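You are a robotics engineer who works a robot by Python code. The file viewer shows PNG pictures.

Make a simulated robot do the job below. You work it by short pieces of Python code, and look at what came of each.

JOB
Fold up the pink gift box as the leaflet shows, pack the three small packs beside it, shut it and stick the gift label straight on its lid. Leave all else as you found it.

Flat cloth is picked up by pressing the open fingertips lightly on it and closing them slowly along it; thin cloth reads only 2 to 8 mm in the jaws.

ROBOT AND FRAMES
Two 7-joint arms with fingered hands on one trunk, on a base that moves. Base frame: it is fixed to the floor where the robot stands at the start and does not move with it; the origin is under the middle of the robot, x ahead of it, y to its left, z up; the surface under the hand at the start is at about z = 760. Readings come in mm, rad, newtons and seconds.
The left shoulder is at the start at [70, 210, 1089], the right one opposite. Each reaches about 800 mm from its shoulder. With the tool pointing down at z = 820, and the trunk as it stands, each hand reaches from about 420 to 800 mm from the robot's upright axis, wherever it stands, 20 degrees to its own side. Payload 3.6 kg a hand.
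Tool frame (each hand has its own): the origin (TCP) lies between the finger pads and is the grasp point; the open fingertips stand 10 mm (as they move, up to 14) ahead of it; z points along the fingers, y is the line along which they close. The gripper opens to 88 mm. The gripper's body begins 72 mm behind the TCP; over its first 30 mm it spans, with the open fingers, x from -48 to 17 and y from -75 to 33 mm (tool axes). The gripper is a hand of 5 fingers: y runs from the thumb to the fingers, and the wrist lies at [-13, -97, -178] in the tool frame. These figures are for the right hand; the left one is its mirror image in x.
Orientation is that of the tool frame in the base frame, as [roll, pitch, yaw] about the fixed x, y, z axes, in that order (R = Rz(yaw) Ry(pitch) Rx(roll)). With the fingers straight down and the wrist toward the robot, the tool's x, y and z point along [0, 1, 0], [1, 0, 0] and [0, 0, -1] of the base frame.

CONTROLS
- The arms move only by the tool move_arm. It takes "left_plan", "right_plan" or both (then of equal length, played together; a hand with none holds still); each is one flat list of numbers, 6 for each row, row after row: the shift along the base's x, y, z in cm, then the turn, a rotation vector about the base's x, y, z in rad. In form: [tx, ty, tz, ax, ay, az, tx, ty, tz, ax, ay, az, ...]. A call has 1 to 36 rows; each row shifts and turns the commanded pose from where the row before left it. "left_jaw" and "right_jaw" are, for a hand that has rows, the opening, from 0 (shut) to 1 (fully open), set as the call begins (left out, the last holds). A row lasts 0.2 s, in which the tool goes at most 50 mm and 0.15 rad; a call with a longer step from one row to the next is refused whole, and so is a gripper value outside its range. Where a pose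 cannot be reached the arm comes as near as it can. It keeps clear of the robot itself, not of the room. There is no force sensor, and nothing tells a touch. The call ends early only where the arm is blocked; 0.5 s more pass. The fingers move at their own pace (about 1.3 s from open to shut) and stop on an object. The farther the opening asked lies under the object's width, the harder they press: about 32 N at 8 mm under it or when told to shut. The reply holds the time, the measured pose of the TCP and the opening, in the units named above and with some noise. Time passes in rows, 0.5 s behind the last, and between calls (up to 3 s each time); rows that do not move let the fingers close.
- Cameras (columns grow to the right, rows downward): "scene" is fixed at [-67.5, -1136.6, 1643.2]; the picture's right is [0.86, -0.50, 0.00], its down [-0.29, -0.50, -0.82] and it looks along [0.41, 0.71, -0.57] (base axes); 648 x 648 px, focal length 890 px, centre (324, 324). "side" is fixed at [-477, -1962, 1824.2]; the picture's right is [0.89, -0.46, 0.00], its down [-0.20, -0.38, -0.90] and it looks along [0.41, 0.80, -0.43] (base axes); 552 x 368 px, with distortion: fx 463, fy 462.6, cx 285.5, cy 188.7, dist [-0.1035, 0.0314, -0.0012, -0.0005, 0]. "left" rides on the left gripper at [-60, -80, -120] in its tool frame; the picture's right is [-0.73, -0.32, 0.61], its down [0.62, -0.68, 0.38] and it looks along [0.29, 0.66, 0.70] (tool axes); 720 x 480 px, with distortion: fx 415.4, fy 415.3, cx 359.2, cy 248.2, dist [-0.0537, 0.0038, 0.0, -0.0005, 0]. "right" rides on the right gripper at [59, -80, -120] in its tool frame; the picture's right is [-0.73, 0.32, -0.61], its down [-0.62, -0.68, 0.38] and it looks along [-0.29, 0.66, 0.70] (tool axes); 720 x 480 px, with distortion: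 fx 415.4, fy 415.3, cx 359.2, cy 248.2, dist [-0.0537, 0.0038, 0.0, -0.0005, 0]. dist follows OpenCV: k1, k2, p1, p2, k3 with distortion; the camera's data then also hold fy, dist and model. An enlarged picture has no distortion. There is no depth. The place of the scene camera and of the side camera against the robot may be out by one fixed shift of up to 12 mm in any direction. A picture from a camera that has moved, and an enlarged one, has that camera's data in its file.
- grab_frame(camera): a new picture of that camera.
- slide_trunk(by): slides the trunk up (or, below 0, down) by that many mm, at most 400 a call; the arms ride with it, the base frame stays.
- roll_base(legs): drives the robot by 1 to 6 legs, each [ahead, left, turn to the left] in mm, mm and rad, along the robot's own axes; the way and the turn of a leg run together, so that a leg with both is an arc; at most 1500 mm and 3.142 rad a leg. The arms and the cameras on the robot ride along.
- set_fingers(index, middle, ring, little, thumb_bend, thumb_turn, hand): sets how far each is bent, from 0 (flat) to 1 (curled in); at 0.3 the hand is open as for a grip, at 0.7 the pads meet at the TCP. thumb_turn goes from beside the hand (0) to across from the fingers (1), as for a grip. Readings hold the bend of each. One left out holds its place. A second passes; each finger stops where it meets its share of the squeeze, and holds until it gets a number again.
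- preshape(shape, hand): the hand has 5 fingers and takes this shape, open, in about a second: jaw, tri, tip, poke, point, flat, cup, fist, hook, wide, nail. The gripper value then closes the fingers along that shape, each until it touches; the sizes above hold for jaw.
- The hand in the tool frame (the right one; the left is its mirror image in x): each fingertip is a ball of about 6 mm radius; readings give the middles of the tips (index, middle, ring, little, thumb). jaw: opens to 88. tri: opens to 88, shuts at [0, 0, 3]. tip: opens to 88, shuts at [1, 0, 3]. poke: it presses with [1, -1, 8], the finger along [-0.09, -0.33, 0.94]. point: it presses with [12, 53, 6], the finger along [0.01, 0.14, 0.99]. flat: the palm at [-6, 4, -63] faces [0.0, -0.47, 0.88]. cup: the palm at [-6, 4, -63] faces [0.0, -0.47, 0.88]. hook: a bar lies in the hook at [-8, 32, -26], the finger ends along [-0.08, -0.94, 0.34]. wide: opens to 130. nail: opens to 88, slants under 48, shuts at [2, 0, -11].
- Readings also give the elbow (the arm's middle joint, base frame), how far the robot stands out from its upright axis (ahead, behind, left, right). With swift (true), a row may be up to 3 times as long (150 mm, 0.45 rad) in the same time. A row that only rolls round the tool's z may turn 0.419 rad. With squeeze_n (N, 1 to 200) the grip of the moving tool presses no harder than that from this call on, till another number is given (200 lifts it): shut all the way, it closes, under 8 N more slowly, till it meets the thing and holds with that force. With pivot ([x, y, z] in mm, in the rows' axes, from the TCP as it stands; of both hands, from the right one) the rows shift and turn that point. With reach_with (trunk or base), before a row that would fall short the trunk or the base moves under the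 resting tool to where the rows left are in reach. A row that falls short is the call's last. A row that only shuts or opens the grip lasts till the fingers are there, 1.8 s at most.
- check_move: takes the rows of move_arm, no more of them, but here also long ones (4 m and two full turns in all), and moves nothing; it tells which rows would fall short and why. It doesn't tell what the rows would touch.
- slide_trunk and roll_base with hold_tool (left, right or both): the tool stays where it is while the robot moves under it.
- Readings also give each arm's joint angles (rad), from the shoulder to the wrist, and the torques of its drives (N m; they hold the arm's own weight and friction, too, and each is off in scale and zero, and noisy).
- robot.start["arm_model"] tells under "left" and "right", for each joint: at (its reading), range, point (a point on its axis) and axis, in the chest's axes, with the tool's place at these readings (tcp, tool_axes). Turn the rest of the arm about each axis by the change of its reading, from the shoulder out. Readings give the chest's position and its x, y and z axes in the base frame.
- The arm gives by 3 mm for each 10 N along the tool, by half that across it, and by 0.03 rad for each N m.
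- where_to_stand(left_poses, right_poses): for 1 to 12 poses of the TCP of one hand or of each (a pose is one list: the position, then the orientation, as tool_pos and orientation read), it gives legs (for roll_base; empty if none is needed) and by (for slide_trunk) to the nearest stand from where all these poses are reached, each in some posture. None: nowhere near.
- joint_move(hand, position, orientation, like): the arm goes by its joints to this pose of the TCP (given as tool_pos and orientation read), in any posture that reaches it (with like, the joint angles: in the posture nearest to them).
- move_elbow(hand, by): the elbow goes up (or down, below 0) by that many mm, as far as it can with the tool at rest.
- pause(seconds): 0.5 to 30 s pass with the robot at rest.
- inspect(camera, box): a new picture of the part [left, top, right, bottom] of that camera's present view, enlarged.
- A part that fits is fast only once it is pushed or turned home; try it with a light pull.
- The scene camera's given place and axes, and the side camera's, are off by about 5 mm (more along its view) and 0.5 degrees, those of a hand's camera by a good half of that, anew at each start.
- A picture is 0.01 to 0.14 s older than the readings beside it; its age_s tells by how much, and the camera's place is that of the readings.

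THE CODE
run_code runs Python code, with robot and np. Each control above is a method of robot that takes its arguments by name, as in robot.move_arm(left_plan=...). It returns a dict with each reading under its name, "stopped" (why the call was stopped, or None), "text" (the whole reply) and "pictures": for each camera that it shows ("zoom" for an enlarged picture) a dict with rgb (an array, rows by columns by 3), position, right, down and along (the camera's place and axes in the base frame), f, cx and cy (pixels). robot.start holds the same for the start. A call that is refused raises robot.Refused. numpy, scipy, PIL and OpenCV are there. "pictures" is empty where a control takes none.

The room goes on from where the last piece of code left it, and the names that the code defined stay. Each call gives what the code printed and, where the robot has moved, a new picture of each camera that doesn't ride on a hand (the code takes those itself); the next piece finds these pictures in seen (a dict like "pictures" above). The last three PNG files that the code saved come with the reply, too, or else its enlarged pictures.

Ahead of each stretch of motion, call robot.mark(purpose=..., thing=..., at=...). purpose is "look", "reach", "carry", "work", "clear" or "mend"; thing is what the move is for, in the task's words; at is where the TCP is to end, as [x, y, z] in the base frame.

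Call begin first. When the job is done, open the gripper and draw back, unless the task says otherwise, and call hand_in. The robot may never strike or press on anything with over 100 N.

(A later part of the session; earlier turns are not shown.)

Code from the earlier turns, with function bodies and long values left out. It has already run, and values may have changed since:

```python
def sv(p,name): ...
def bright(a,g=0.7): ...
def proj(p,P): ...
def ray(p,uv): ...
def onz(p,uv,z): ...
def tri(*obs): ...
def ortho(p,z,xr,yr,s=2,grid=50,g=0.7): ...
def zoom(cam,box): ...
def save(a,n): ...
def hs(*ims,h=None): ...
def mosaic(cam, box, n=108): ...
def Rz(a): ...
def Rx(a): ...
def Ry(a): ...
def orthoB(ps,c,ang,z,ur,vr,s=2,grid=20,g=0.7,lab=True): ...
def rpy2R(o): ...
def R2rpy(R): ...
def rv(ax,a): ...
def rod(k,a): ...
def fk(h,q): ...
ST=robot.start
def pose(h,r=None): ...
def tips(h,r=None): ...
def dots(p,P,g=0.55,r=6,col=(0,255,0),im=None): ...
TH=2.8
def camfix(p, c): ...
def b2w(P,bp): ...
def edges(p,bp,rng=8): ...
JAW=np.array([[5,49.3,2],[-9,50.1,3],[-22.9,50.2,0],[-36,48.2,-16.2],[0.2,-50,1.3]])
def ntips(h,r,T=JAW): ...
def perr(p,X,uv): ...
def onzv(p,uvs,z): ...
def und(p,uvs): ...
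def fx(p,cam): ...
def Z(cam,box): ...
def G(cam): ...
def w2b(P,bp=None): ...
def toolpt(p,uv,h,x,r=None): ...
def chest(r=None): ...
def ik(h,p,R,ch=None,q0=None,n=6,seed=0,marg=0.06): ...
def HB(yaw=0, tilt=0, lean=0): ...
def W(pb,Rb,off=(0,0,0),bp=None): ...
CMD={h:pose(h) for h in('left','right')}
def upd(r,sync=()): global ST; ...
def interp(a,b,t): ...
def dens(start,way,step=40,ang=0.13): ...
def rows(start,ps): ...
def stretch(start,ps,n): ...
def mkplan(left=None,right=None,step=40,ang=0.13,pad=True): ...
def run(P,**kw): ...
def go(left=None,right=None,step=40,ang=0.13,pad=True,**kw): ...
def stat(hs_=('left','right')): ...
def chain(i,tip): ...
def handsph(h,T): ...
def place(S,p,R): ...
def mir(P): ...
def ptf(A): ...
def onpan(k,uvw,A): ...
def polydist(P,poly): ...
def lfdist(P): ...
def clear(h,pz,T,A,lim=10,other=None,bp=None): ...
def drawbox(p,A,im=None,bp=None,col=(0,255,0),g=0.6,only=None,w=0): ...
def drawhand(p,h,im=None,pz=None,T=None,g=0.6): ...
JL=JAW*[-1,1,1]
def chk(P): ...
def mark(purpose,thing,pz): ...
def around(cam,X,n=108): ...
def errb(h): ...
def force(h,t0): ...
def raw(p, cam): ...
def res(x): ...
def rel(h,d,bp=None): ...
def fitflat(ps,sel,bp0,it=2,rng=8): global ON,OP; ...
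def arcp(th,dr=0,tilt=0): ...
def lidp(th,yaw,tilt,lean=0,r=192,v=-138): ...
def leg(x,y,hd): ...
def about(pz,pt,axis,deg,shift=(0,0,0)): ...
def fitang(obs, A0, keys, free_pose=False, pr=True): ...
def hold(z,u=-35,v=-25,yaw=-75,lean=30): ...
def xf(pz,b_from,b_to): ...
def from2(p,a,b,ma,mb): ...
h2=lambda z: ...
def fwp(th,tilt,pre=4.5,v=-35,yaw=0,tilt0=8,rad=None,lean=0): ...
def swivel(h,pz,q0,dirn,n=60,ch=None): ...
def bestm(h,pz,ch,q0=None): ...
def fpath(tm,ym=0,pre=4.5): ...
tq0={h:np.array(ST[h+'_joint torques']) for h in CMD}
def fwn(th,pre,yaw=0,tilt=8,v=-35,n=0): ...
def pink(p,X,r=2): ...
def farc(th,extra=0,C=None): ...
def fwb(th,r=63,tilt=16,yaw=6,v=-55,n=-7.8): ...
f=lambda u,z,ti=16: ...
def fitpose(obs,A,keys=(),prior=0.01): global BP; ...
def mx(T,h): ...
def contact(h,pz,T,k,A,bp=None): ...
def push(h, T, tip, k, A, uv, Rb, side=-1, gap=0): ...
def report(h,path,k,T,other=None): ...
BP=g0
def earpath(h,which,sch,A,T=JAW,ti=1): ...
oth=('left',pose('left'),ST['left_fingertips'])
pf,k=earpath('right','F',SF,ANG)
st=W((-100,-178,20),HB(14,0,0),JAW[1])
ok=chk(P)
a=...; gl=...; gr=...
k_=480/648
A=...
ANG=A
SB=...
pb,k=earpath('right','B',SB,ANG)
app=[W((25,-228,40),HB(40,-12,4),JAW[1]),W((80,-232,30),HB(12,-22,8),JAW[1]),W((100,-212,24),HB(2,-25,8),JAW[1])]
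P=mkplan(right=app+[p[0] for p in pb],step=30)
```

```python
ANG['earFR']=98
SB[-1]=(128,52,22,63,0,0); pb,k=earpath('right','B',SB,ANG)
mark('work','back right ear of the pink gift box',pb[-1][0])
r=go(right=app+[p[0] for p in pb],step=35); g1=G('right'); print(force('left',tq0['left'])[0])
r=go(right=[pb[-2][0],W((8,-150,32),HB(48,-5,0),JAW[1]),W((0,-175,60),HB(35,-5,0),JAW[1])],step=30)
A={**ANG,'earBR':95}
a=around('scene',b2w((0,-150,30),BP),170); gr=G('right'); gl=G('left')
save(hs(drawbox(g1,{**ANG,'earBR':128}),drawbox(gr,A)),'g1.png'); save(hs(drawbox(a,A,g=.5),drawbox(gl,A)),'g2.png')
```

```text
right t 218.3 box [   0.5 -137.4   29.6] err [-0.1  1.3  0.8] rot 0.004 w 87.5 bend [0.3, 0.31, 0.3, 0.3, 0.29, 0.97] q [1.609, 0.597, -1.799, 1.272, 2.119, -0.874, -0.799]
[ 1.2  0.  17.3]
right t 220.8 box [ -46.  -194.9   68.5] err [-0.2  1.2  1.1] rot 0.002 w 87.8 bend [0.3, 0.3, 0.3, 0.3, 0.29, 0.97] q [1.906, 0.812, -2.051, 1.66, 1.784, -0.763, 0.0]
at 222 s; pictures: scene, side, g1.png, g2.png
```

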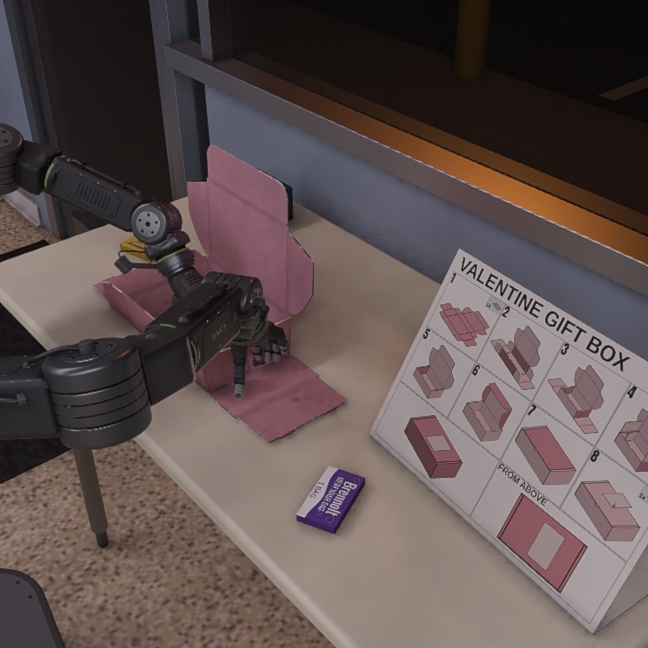

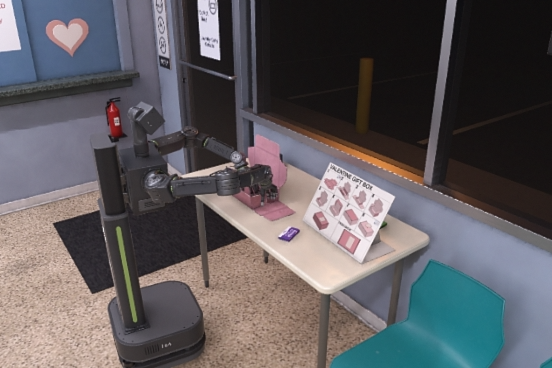

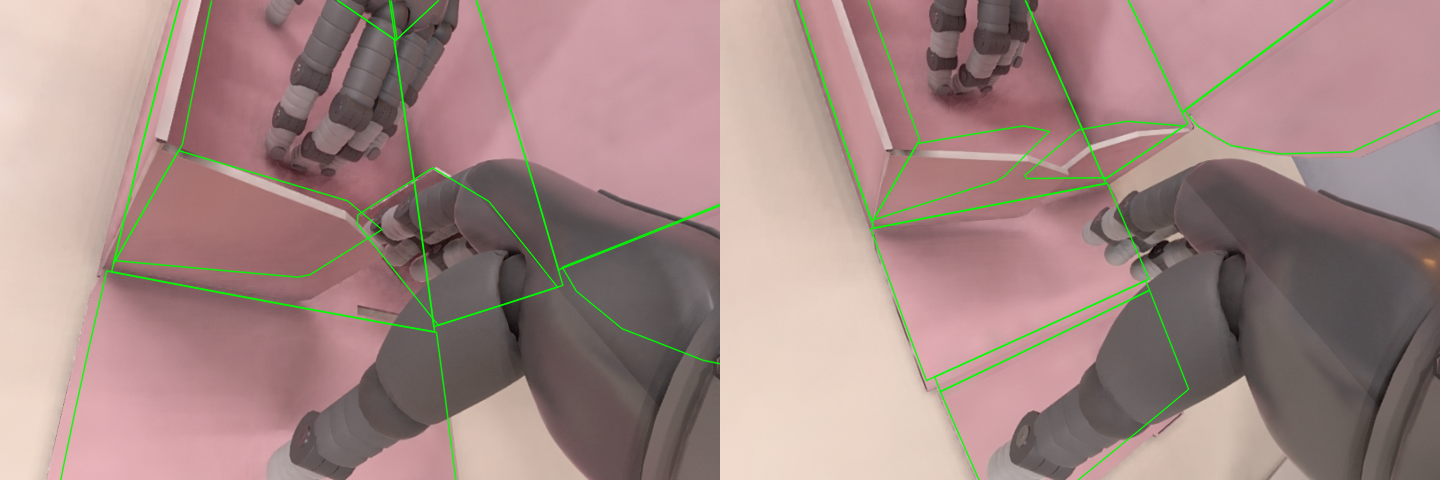

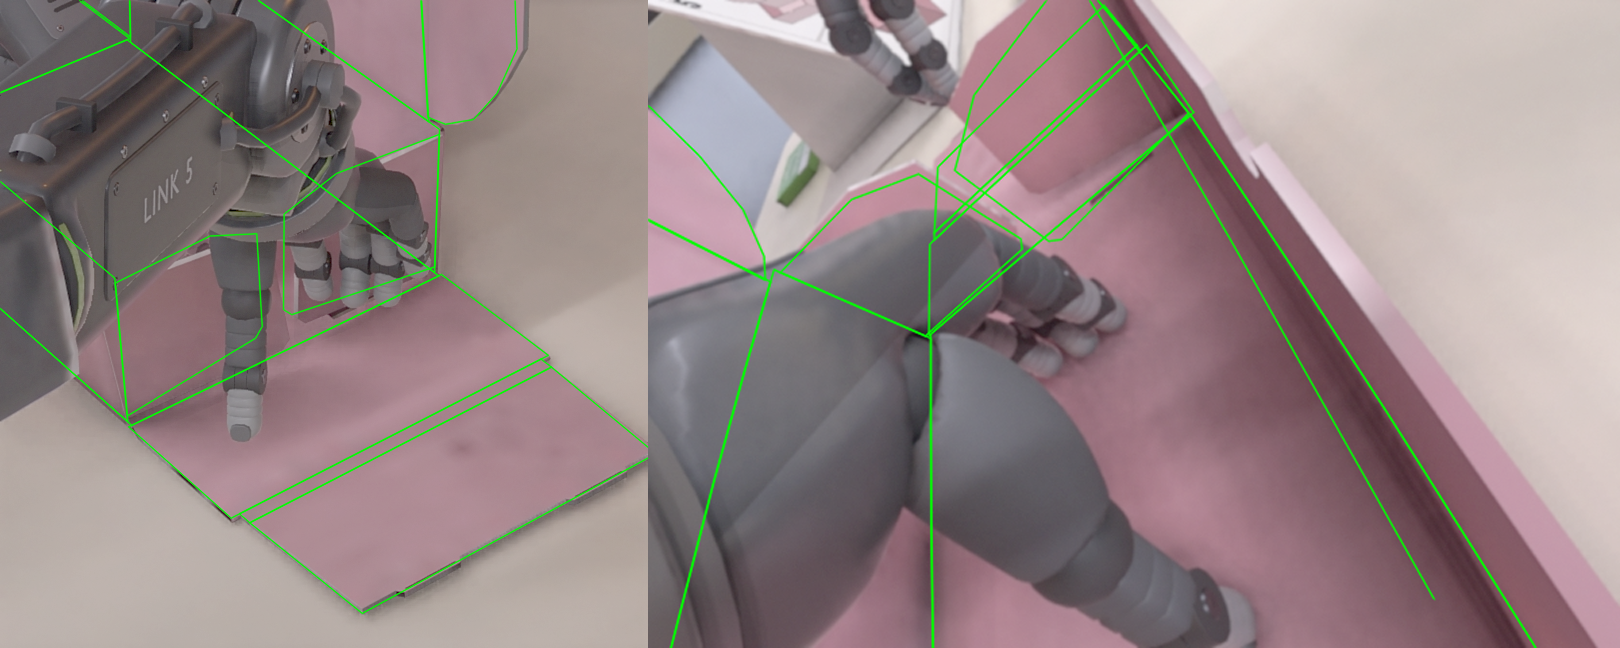

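```python
p1=Z('right',[110,40,530,320]); p2=Z('left',[130,0,460,220]); p3=Z('scene',[90,250,230,390]); p4=Z('scene',[190,290,320,420])
save(hs(bright(p1['rgb']),bright(p2['rgb'])),'g1.png'); save(hs(drawbox(p3,A,g=.5),bright(p4['rgb'],.5)),'g2.png'); print(p1['rgb'].shape,p2['rgb'].shape)
```

```text
(482, 720, 3) (482, 720, 3)
at 226 s; pictures: g1.png, g2.png
```

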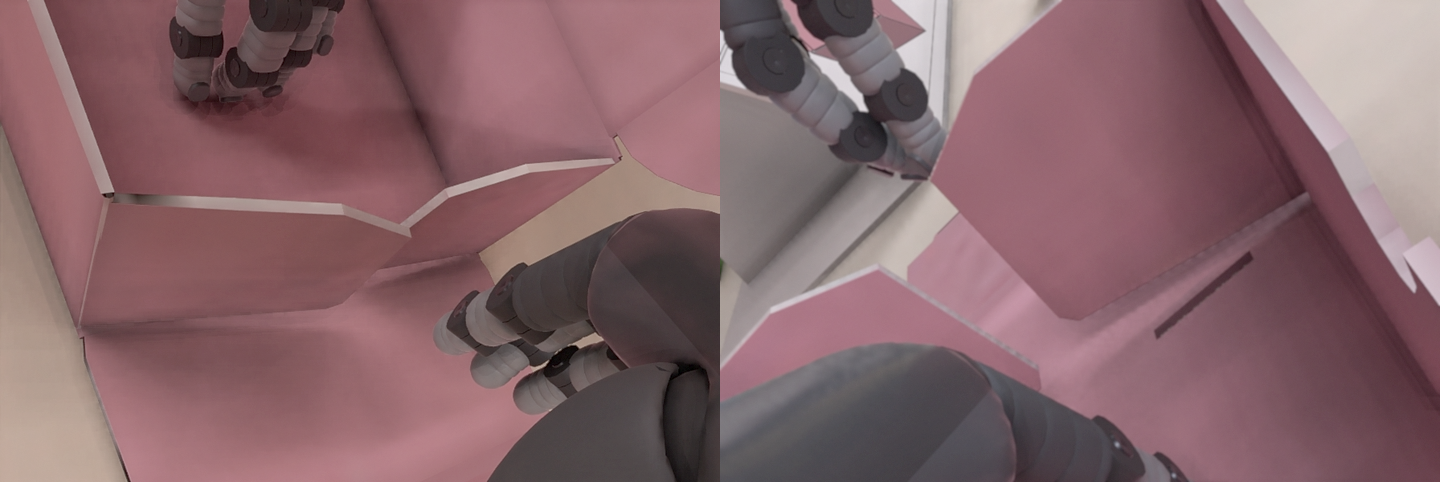

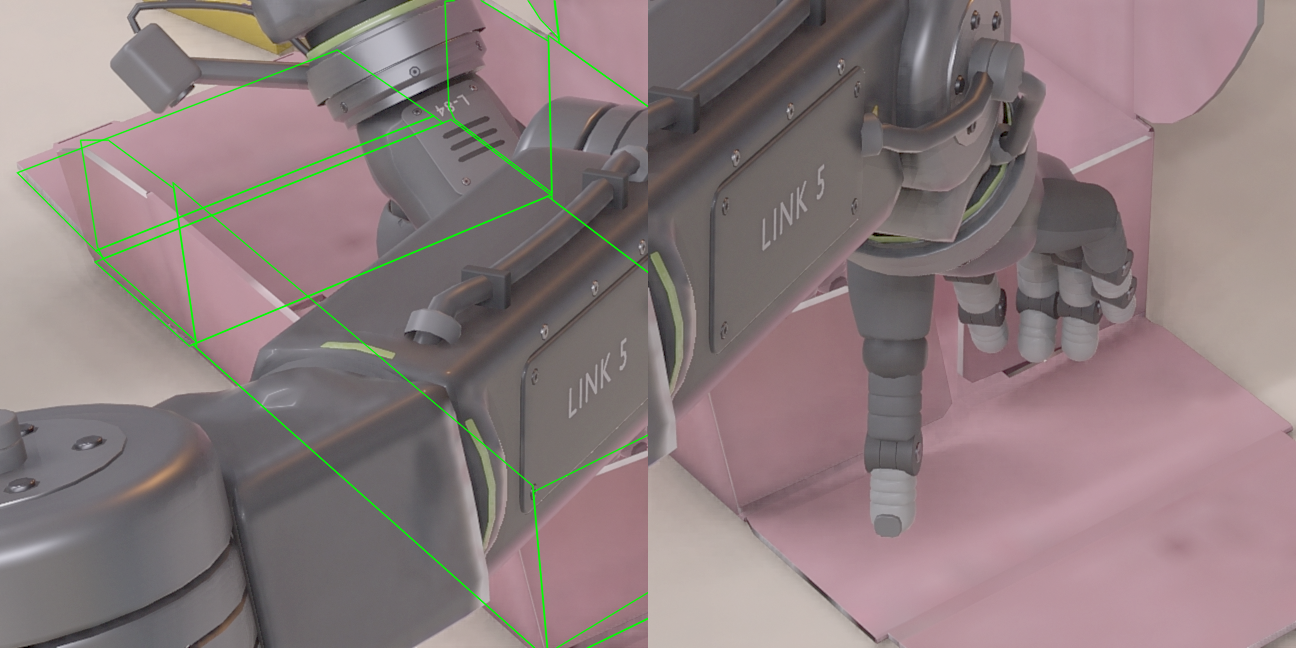

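```python
h=TH/2
ANG=fitpose([(p1,'front',(-152,-119.5,0),(108,195)),(p1,'earFR',(-146,-170,0),(343,210)),(p1,'earFR',(-134,-195,0),(410,231)),(p1,'earBR',(146,-170,0),(446,190)),(p1,'earBR',(134,-195,0),(402,226)),(p1,'back',(152,-119.5,0),(618,158)),
(p2,'earFR',(-134,-195,0),(212,182)),(p2,'earFR',(-146,-170,0),(254,74)),(p2,'earBR',(134,-195,0),(158,268)),(p2,'earBR',(146,-170,0),(52,310)),(p2,'base',(-26,-114.2,h),(437,338)),(p2,'base',(-58.5,-114.2,h),(533,259)),
(p3,'inL',(-73.5,273.5,h),(17,172)),(p3,'earFL',(-134,195,0),(57,146)),(a,'inR',(-73.5,-273.5,h),(362,609)),(p4,'outR',(-80.5,-196,h),(230,638)),(p4,'flapR',(221,-175.5,0),(610,22))],{**ANG,'earBR':92,'front':80},['front','back','lid','earFR','earBR'])
def jawT(w):
    # approximate tips of the jaw shape at opening w
    s=w/88; T=np.array([[5,6,3],[-9,6,3],[-23,6,0],[-36,8,-10],[0,-7,3.]])*(1-s)+JAW*s; T[:,2]+=4*s*(1-s)*3.5; return T
oth=('left',pose('left'),ST['left_fingertips'])
ap=[W((-85,-140,125),HB(15,0,0)),W((-88,-66,100),HB(0,0,0)),W((-88,-65,52),HB(0,-4,0))]
print([clear('right',w,jawT(36),ANG,lim=5,other=oth) for w in dens(CMD['right'],ap,25)])
P=mkplan(right=ap+[W((-81,-65,50),HB(0,0,0))],step=40); chk(P)
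```

```text
dpose [-0.5 -1.7] 0.08 {'front': 83.0, 'back': 89.3, 'lid': -4.3, 'earFR': 79.8, 'earBR': 86.0} [ 0.1 -0.8 -0.4 -0.2 -0.2  0.1 17.8 -2.7  6.7 -3.9 -4.3 -1.1 -0.6 -0.8  0.2  0.6  8.2 -1.5  7.7 -1.9 -0.   0.5 -0.2  0.2  0.   0.2  2.3  1.8  1.   1.6  0.
 -0.1  0.2  0.5]
[{}, {}, {}, {}, {}, {}, {}, {}, {}, {}]
every row is in reach
at 228 s; pictures: scene, side
```

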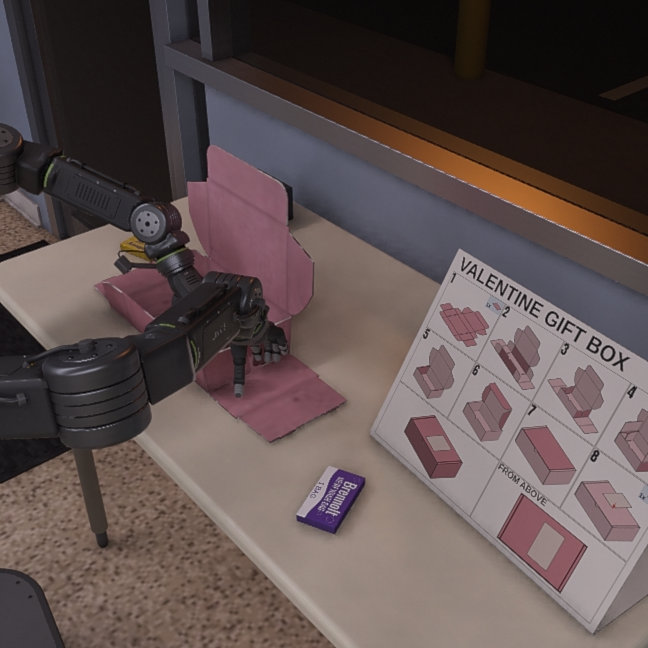

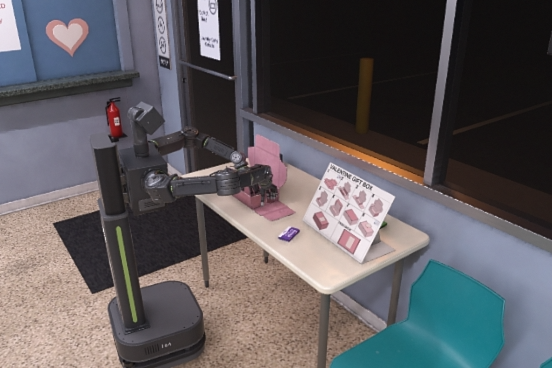

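```python
ANG=fitpose([(p1,'front',(-152,-119.5,0),(108,195)),(p1,'earFR',(-146,-170,0),(343,210)),(p1,'earFR',(-134,-195,0),(410,231)),(p1,'earBR',(146,-170,0),(548,167)),(p1,'earBR',(134,-195,0),(446,190)),(p1,'back',(152,-119.5,0),(618,158)),
(p2,'earFR',(-134,-195,0),(212,182)),(p2,'earFR',(-146,-170,0),(254,74)),(p2,'earBR',(134,-195,0),(158,268)),(p2,'earBR',(146,-170,0),(52,310)),(p2,'base',(-26,-114.2,h),(437,338)),(p2,'base',(-58.5,-114.2,h),(533,259)),
(p3,'inL',(-73.5,273.5,h),(17,172)),(p3,'earFL',(-134,195,0),(57,146)),(a,'inR',(-73.5,-273.5,h),(362,609)),(p4,'outR',(-80.5,-196,h),(230,638)),(p4,'flapR',(221,-175.5,0),(610,22))],ANG,['front','back','lid','earFR','earBR'])
ap=[W((-85,-140,125),HB(15,0,0)),W((-87,-66,100),HB(0,0,0)),W((-86,-63,51),HB(0,-3,0))]
mark('reach','front wall of the pink gift box',ap[-1])
r=go(right=ap,step=40,right_jaw=0.4)
print(ST['right_fingertips'],w2b(tips('right')))
gr=G('right'); a=around('scene',b2w((-40,-100,40),BP),150)
save(hs(drawbox(a,ANG,g=.5),drawbox(gr,ANG)),'g1.png')
```

```text
dpose [-0.1 -0.1] -0.02 {'front': 83.1, 'back': 84.1, 'lid': 6.3, 'earFR': 79.9, 'earBR': 88.5} [ 0.1 -0.8 -0.4 -0.2 -0.3  0.1 -7.2 -0.1  0.2  0.1 -1.1 -1.  -0.5 -0.7  0.2  0.7 -0.8 -0.8 -0.1  0.5  0.1  0.3 -0.1  0.1  0.   0.2  2.3  1.8  0.9  1.8 -0.1
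 -0.   0.3  0.7]
right t 230.7 box [-87.8 -62.   51.7] err [-1.8  1.   0.7] rot 0.001 w 34.5 bend [0.54, 0.54, 0.53, 0.54, 0.55, 1.0] q [1.981, 0.48, -2.114, 1.99, 1.119, -0.998, 1.538]
[[5.7, 23.5, 2.9], [-9.3, 22.4, 2.5], [-22.5, 25.0, 1.1], [-36.0, 25.9, -10.2], [-0.2, -23.6, 3.1]] [[ -64.473  -56.32    47.529]
 [ -65.543  -71.321   47.971]
 [ -62.867  -84.521   49.219]
 [ -61.367  -98.032   60.443]
 [-111.515  -62.246   49.799]]
at 232 s; pictures: scene, side, g1.png
```

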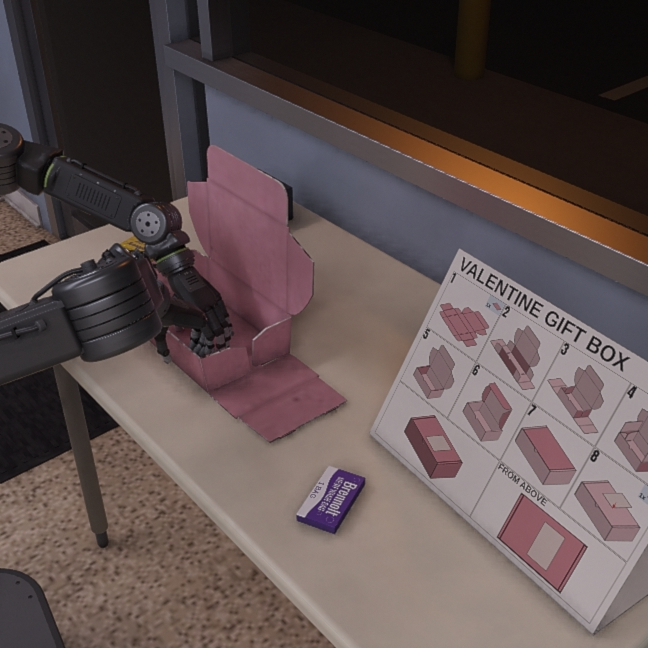

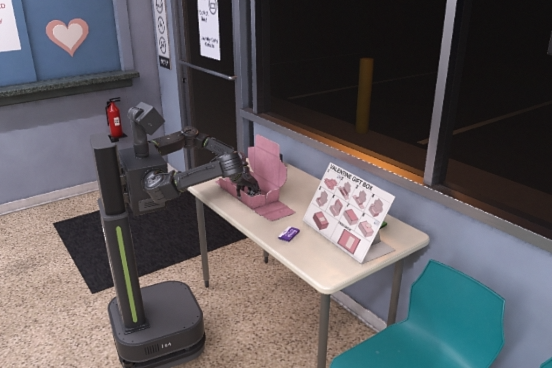

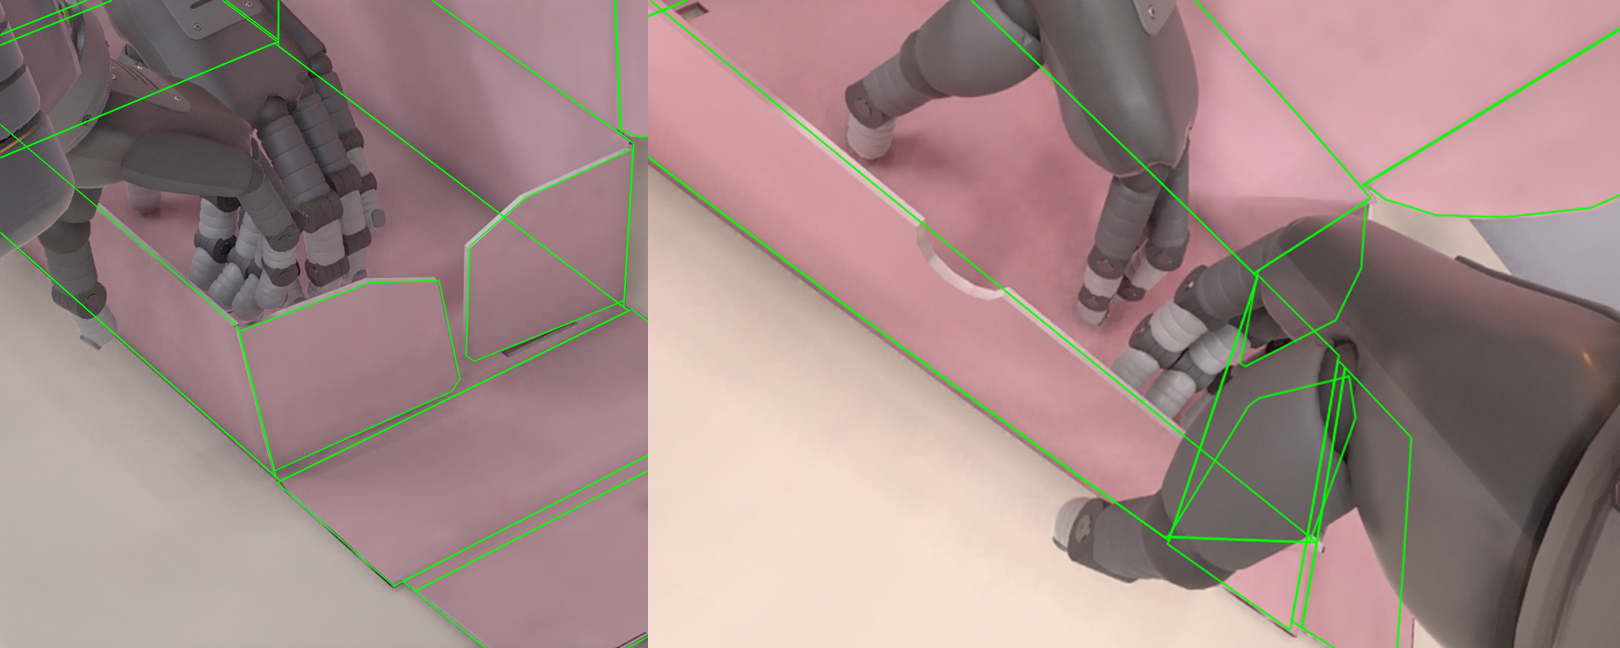

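```python
pin=W((-79.5,-63,50.5),HB(0,0,0))
mark('work','front wall of the pink gift box',pin)
tq0['right']=np.array(ST['right_joint torques'])
r=go(right=[interp(CMD['right'],pin,.5),pin,pin,pin,pin],right_jaw=0,squeeze_n=30)
print(ST['right_fingertips'],w2b(tips('right')))
ANG['front']=89
SF=[(0,54,17,14,0,0),(18,54,17,28,0,0),(36,54,17,43,0,0),(54,55,17,57,0,0),(72,56,18,71,0,0),(90,57,19,82,0,0),(108,58,20,90,0,0),(124,58,20,96,0,0),(138,58,20,100,0,0)]
SB=[(0,76,22,0,-25,8),(15,74,22,2,-25,7),(32,72,22,6,-24,6),(50,70,22,12,-21,4),(68,66,22,22,-17,2),(86,60,22,34,-12,0),(104,55,22,47,-7,0),(120,53,22,58,-3,0),(135,52,22,66,0,0)]
oth=('right',pose('right'),ST['right_fingertips'])
pf,k=earpath('left','F',SF,ANG); report('left',pf,k,JL,oth)
out=[rel('left',(0,5,45)),W((-35,60,110),HB(-55,0,0)),W((-100,165,115),HB(-25,0,0)),W((-104,180,75),HB(-10,0,0),JL[1]),W((-101,178,20),HB(-12,0,0),JL[1])]
print([clear('left',w,JL,ANG,lim=6,other=oth) for w in dens(CMD['left'],out,25)])
P=mkplan(left=out+[p[0] for p in pf[:4]],step=40); chk(P)
```

```text
right t 234.2 box [-81.4 -61.2  50.9] err [-1.9  1.8  0.4] rot 0.003 w 0.0 bend [0.71, 0.7, 0.71, 0.71, 0.7, 1.0] q [1.969, 0.482, -2.115, 2.002, 1.033, -1.002, 1.588]
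[[4.1, 4.5, 3.6], [-9.8, 4.3, 3.1], [-23.2, 3.2, 1.1], [-35.9, 3.1, -10.2], [-0.1, -7.0, 3.7]] [[-76.881 -57.087  47.266]
 [-77.062 -70.987  47.766]
 [-78.147 -84.389  49.763]
 [-78.257 -97.089  61.063]
 [-88.375 -61.304  47.136]]
0 ring1 [-110.  186.   -8.] {} [-145.  177.   20.]
18 ring1 [-110.  187.   -8.] {} [-125.  191.   20.]
36 mid1 [-107.  173.   -8.] {} [-102.  199.   20.]
54 mid1 [-107.  174.   -8.] {} [-78. 200.  21.]
72 mid1 [-108.  176.   -8.] {} [-55. 195.  22.]
90 mid1 [-109.  177.   -8.] {} [-38. 182.  23.]
108 mid1 [-110.  179.   -8.] {} [-29. 165.  24.]
124 mid1 [-110.  180.   -8.] {} [-27. 149.  24.]
138 idx2 [-99. 166.  -7.] {} [-29. 138.  24.]
[{}, {}, {}, {}, {}, {}, {}, {}, {}, {}, {}, {}, {}, {}, {}, {}, {}, {}]
left hand would fall short: row 15 (row 15: joint 4 at its end (1 is at the shoulder); short by 9.0 mm and 0.035 rad; another posture of the arm reaches the last pose; with reach_with the robot looks for a place from which the rows are in reach)
at 235 s; pictures: scene, side
```

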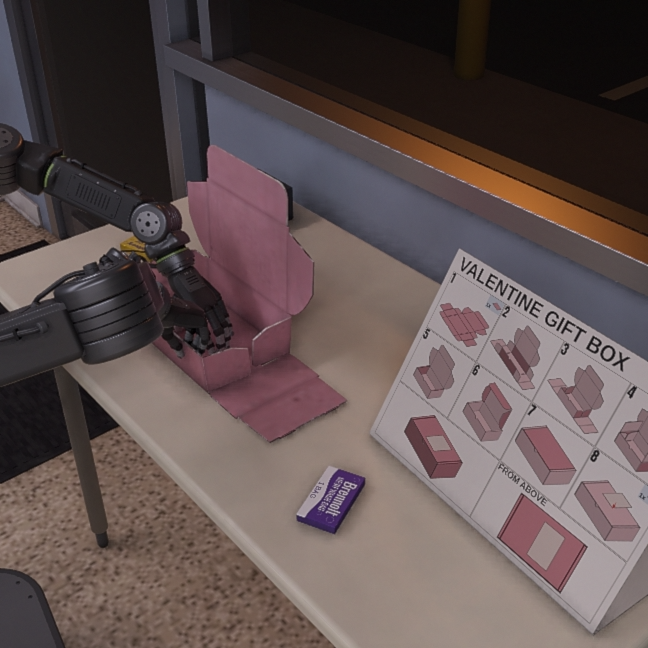

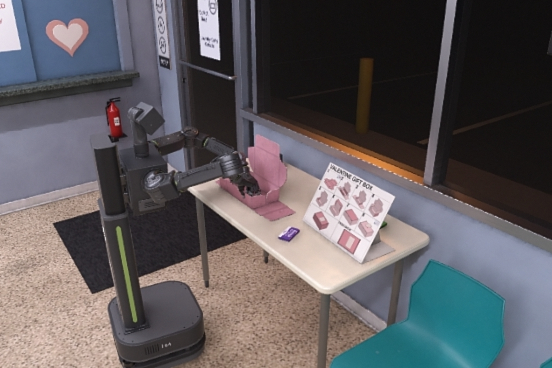

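```python
SF[0]=(0,54,17,27,0,0); SF[1]=(18,54,17,36,0,0); SF[2]=(36,54,17,46,0,0)
pf,k=earpath('left','F',SF,ANG)
out=[rel('left',(0,5,45)),W((-35,60,110),HB(-60,0,0)),W((-95,165,108),HB(-38,0,0)),W((-99,176,72),HB(-28,0,0),JL[1]),W((-98,176,20),HB(-27,0,0),JL[1])]
print([clear('left',w,JL,ANG,lim=4,other=oth) for w in dens(CMD['left'],out,25)])
Rr=[rel('right',(2.5,0,0)),rel('right',(2.5,0,-4))]
P=mkplan(left=[CMD['left']]+out+[p[0] for p in pf[:4]],right=Rr,step=40,pad=False); ok=chk(P)
if ok:
    mark('work','front left ear of the pink gift box',pf[-1][0]); r=run(P)
    print(force('right',tq0['right'])[0],w2b(tips('right'))[[0,4]])
    a=around('scene',b2w((-20,-150,30),BP),170); gl=G('left')
    save(hs(drawbox(a,{**ANG,'earFL':54},g=.5),drawbox(gl,{**ANG,'earFL':54})),'g1.png')
```

```text
[{}, {}, {}, {}, {}, {}, {}, {}, {}, {}, {}, {}, {}, {}, {'earFL': ('ring2', 3.3)}, {'earFL': ('ring1', 0.7)}, {'earFL': ('ring1', 0.7)}]
every row is in reach
left t 242.7 box [-76.9 201.3  20.2] err [ 1.1  1.  -0.5] rot 0.006 w 87.4 bend [0.3, 0.3, 0.3, 0.33, 0.3, 0.97] q [1.855, 1.169, -2.112, 2.059, 1.499, -0.625, 0.054]
right t 242.7 box [-76.7 -60.6  48.8] err [0.3 2.4 2.3] rot 0.007 w 0.0 bend [0.7, 0.71, 0.72, 0.73, 0.7, 1.0] q [1.957, 0.478, -2.119, 1.99, 1.018, -0.997, 1.592]
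[-0.6 -2.7  6.9] [[-71.524 -54.483  45.895]
 [-82.426 -59.889  46.618]]
at 243 s; pictures: scene, side, g1.png
```

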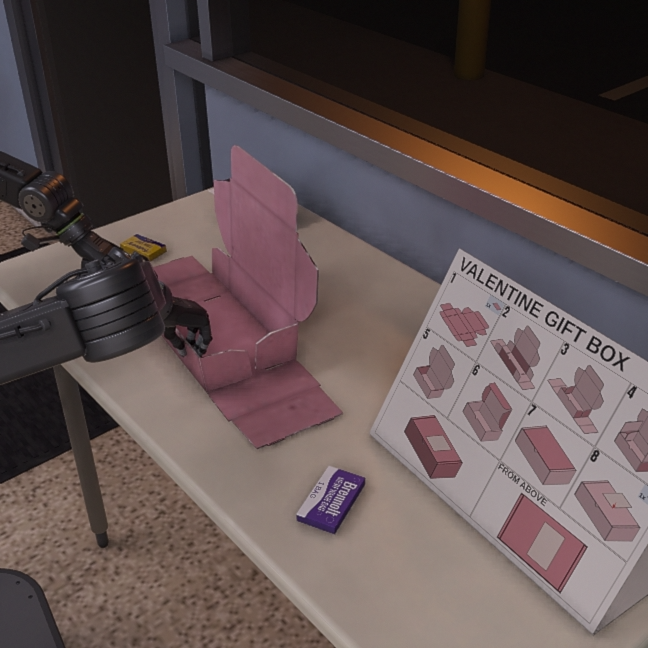

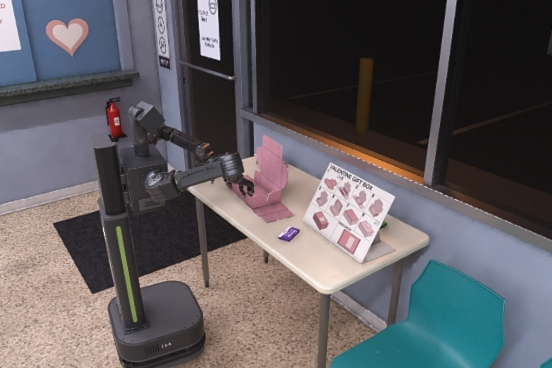

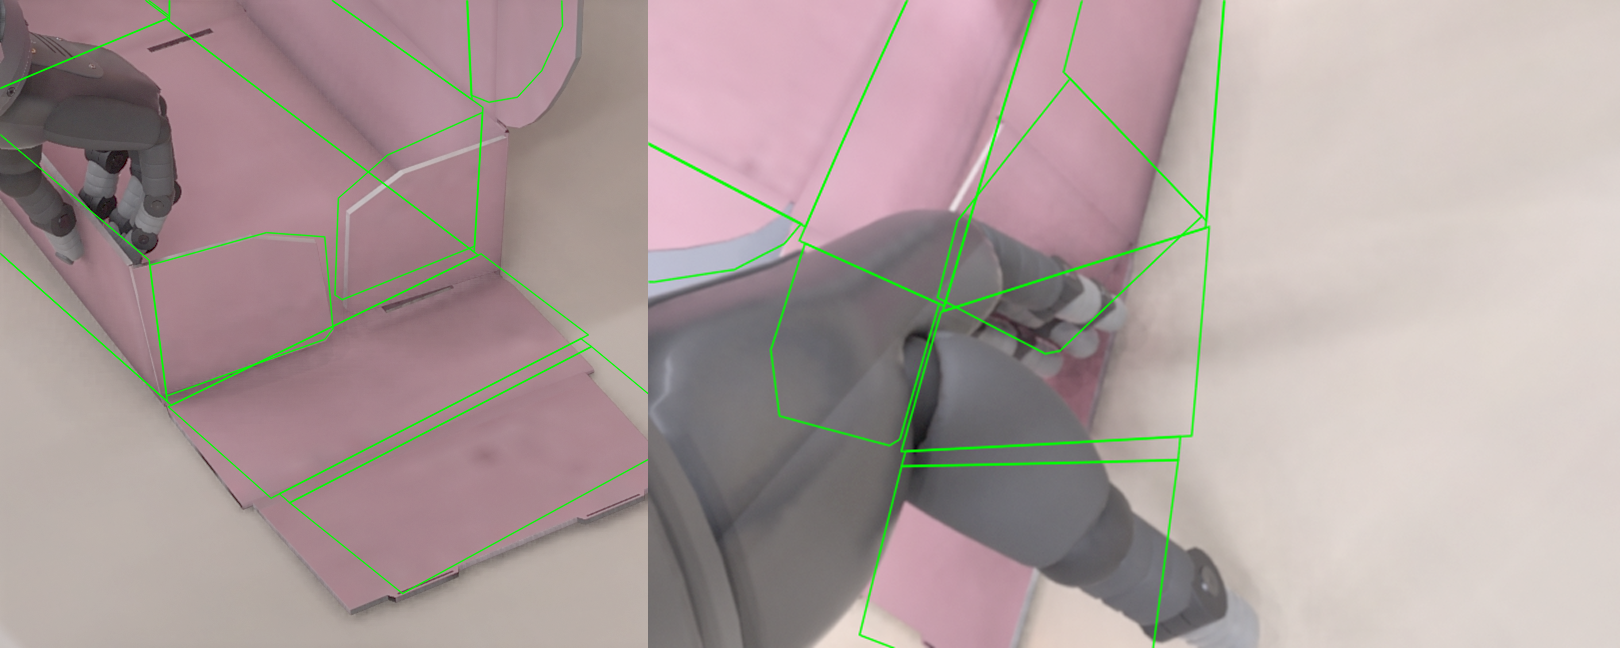

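```python
h=TH/2
BP=from2(a,(352,610),(594,373),(-73.5,-273.5),(80.5,-196)); print(BP,np.degrees(BP[2]))
def holdR(z,u=0,v=-5,yaw=78,lean=2): return W((u,v,TH+5.7+z),HB(yaw,0,lean),(-2,0,2))
Lb=W((-104,176,20),HB(-27,0,0),JL[1])
mark('mend','base of the pink gift box',holdR(0))
r=go(left=[Lb],right=[rel('right',(0,0,3)),rel('right',(0,0,3)),rel('right',(0,0,3))],step=15,right_jaw=0.35,pad=False)
w=[rel('right',(0,0,45)),W((-45,-35,100),HB(35,0,0))]
r=go(right=w,step=40)
w=[W((-5,-8,85),HB(74,0,0)),holdR(12)]
print([clear('right',x,JAW,ANG,lim=6) for x in dens(CMD['right'],w,25)])
r=go(right=w,step=35,right_jaw=1.0)
a=around('scene',b2w((-20,-150,30),BP),170); gl=G('left'); gr=G('right'); zz=Z('scene',[80,170,360,450])
save(hs(drawbox(a,ANG,g=.5),drawbox(zz,ANG,g=.5)),'g1.png'); save(hs(drawbox(gl,ANG),drawbox(gr,ANG)),'g2.png')
```

```text
[386.981   8.808  -0.003 759.945] -0.20017753221348716
left t 245.0 box [-151.6  191.    20.7] err [ 1.1  0.2 -2.3] rot 0.004 w 87.4 bend [0.3, 0.3, 0.3, 0.3, 0.3, 0.97] q [1.848, 1.225, -2.072, 2.281, 1.016, -0.817, 0.812]
right t 245.0 box [-87.2 -63.6  49.9] err [-1.   1.8  0.4] rot 0.001 w 31.1 bend [0.56, 0.56, 0.57, 0.56, 0.56, 1.0] q [1.976, 0.487, -2.11, 2.0, 1.044, -1.005, 1.578]
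right t 246.8 box [-45.9 -34.2 100.8] err [-0.9  0.8  0.8] rot 0.005 w 31.1 bend [0.56, 0.56, 0.56, 0.56, 0.56, 1.0] q [1.962, 0.49, -1.984, 1.742, 1.443, -0.773, 0.752]
[{}, {}, {}, {}, {}, {}, {}, {}, {}]
right t 248.9 box [-4.5 -2.2 23. ] err [-2.6  2.4  0.4] rot 0.005 w 87.2 bend [0.3, 0.3, 0.3, 0.31, 0.3, 0.97] q [1.513, 0.305, -1.634, 1.11, 1.983, -0.963, -0.702]
at 249 s; pictures: scene, side, g1.png, g2.png
```

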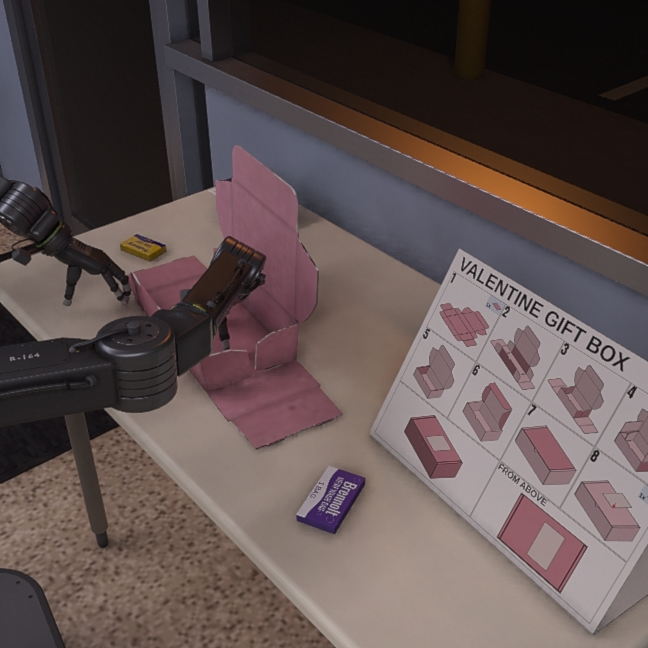

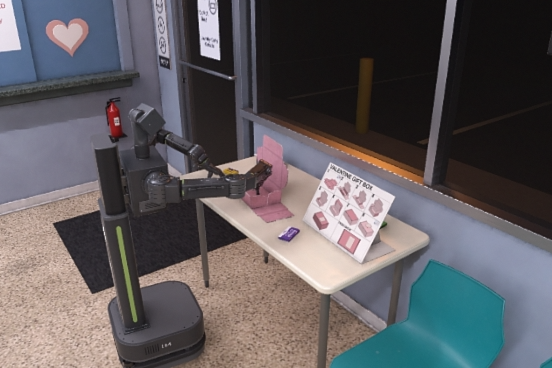

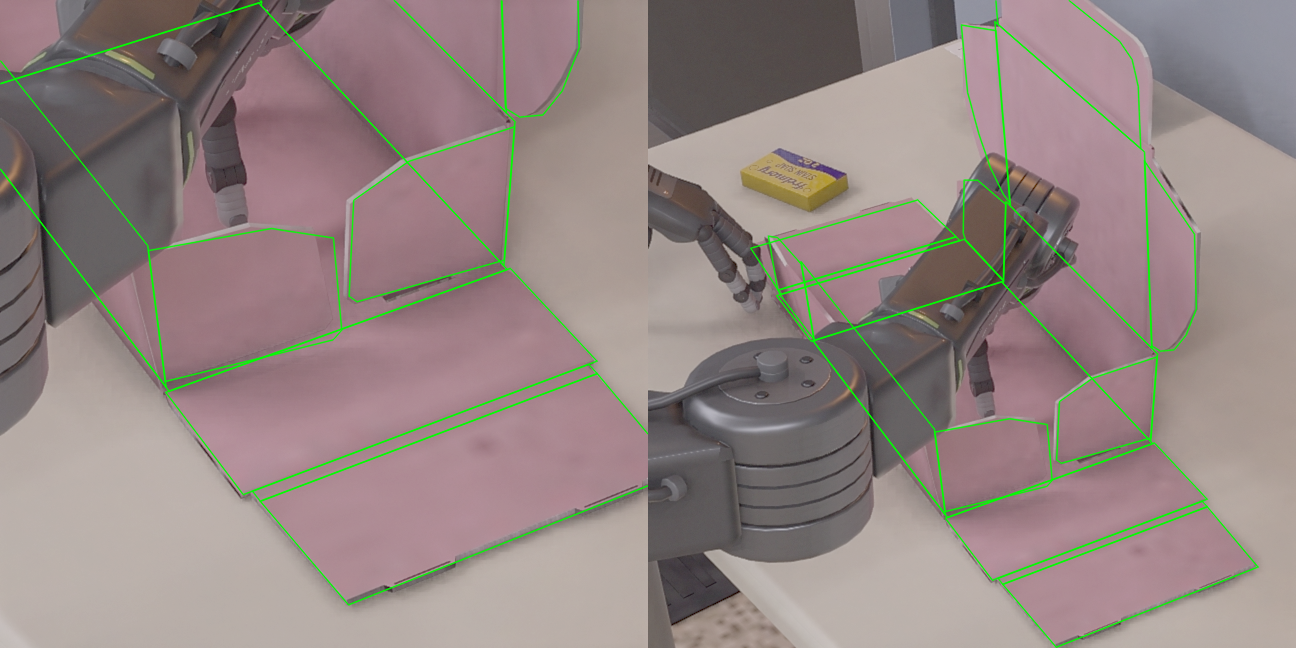

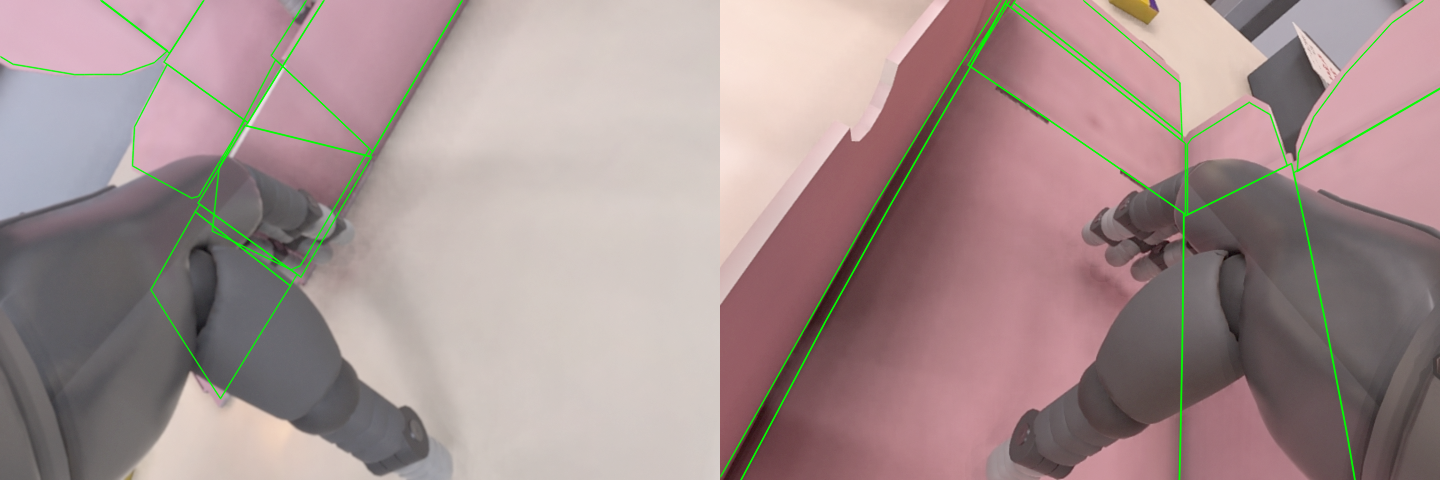

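```python
BP[1]+=1.0; ANG['front']=84
pf,k=earpath('left','F',SF,ANG)
tq0['right']=np.array(ST['right_joint torques'])
mark('work','front left ear of the pink gift box',pf[-1][0])
r=go(right=[holdR(0)+(8,),holdR(-8)+(3,)]); print(force('right',tq0['right'])[0],w2b(tips('right'))[:,2])
P=mkplan(left=[p[0] for p in pf],step=30); ok=chk(P)
if ok:
    r=run(P); g1=G('left'); print(force('right',tq0['right'])[0])
    r=go(left=[pf[-3][0],W((-14,150,24),HB(-68,0,0),JL[1])],step=30)
    a=around('scene',b2w((-20,150,30),BP),150); gr=G('right'); gl=G('left')
    A={**ANG,'earFL':95}
    save(hs(drawbox(g1,{**ANG,'earFL':138}),drawbox(gl,A)),'g1.png'); save(hs(drawbox(a,A,g=.5),drawbox(gr,A)),'g2.png')
```

```text
right t 250.2 box [-3.2 -4.1 11.1] err [-1.3  0.5  8.5] rot 0.022 w 86.9 bend [0.3, 0.3, 0.3, 0.31, 0.3, 0.97] q [1.478, 0.304, -1.621, 1.093, 1.976, -0.937, -0.73]
[ 0.9 -0.1 15.1] [ 9.83   9.289 11.963 26.914  9.762]
every row is in reach
left t 254.2 box [-30.3 137.4  27.1] err [ 1.  -0.1 -1.1] rot 0.005 w 85.5 bend [0.32, 0.3, 0.3, 0.3, 0.3, 0.97] q [1.559, 0.637, -1.714, 1.175, 2.258, -1.239, -1.358]
[-0.3 -0.9 16.1]
left t 256.7 box [-39.6 193.   26. ] err [ 1.6 -0.1 -1. ] rot 0.004 w 88.0 bend [0.3, 0.3, 0.3, 0.3, 0.3, 0.97] q [1.606, 0.92, -1.796, 1.508, 2.061, -0.873, -0.803]
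at 258 s; pictures: scene, side, g1.png, g2.png
```

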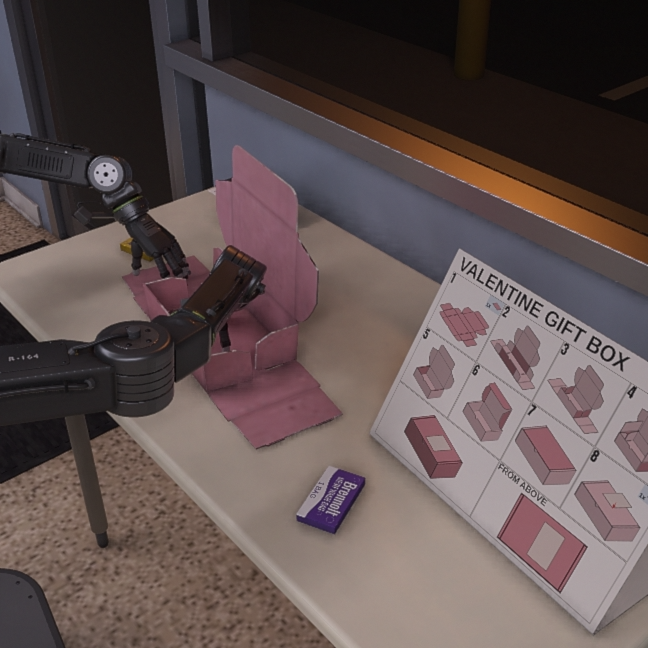

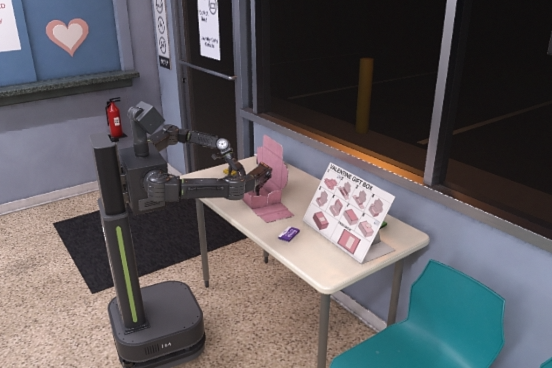

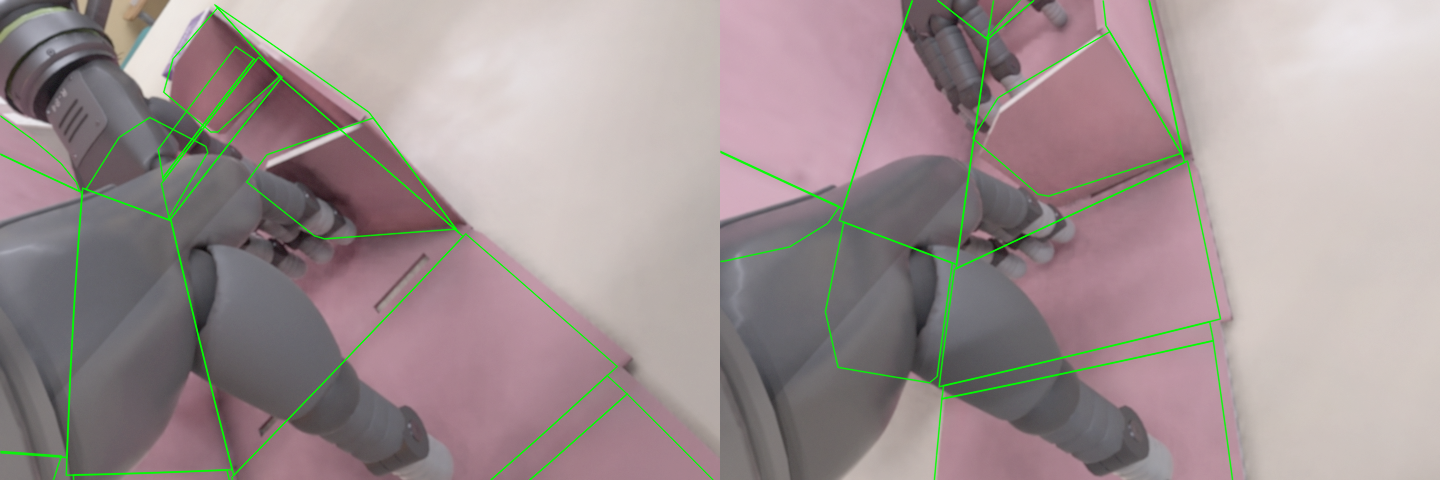

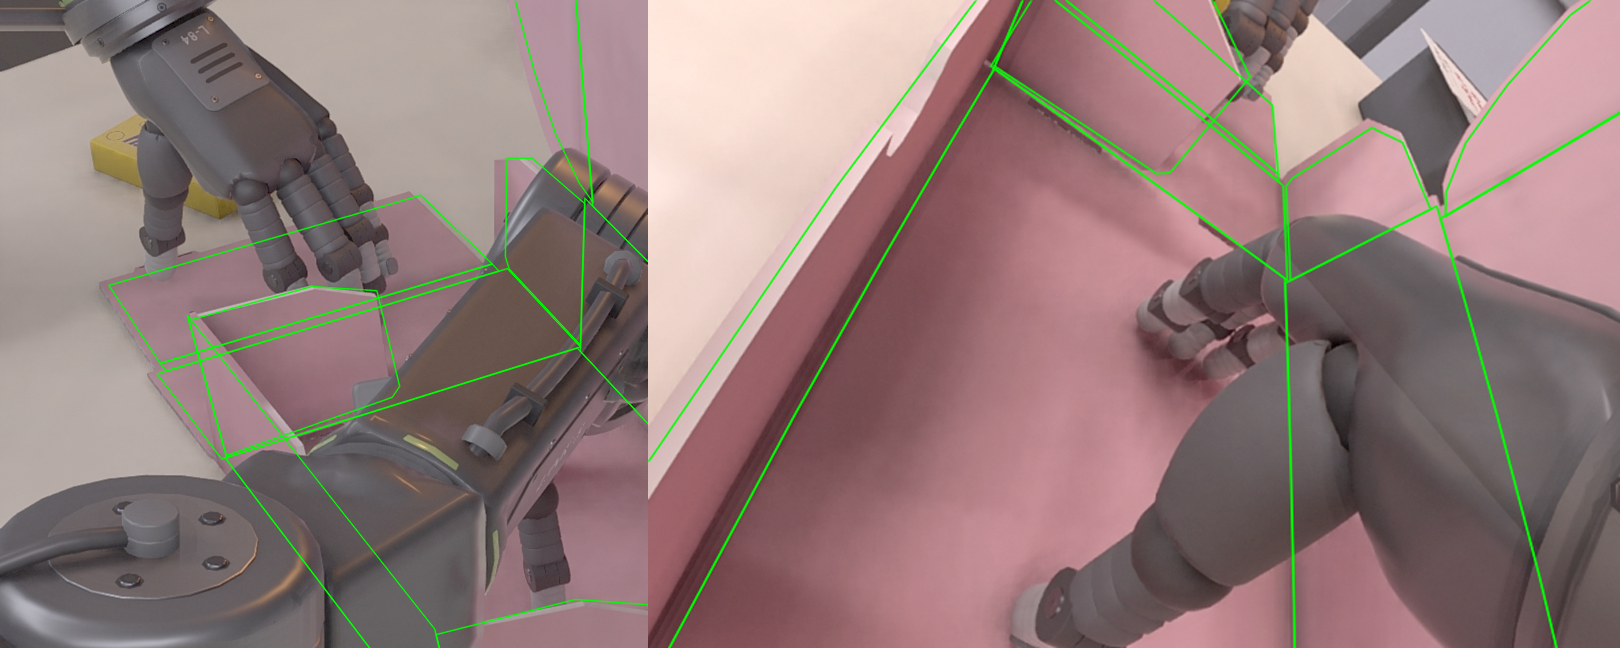

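```python
ANG['earFL']=94
ps=G('scene'); pl=G('left'); pr=G('right')
pz=around('scene',b2w((0,40,20),BP),260)
save(hs(drawbox(pz,ANG)),'g1.png')
save(hs(drawbox(pl,ANG),drawbox(pr,ANG)),'g2.png')
save(ps['rgb'],'g3.png')
stat()
print(ST.keys())
```

```text
left t 256.7 box [-39.6 193.   26. ] err [ 1.6 -0.1 -1. ] rot 0.004 w 88.0 bend [0.3, 0.3, 0.3, 0.3, 0.3, 0.97] q [1.606, 0.92, -1.796, 1.508, 2.061, -0.873, -0.803]
right t 256.7 box [-3.3 -2.9 11.2] err [-1.4  1.7  8.6] rot 0.03 w 79.1 bend [0.3, 0.3, 0.3, 0.31, 0.38, 0.97] q [1.459, 0.305, -1.62, 1.093, 1.974, -0.922, -0.744]
dict_keys(['stopped', 'text', 't', 'left_tool_pos', 'left_orientation', 'left_grip_width', 'left_shape', 'left_bend', 'left_fingertips', 'left_joint angles', 'left_joint torques', 'left_elbow', 'right_tool_pos', 'right_orientation', 'right_grip_width', 'right_shape', 'right_bend', 'right_fingertips', 'right_joint angles', 'right_joint torques', 'right_elbow', "left joints allow a turn about the tool's z of", 'trunk travel left (down, up)', 'robot x, y, heading', 'stands out', 'chest position', 'chest axes', 'pictures'])
at 262 s; pictures: g1.png, g2.png, g3.png
```

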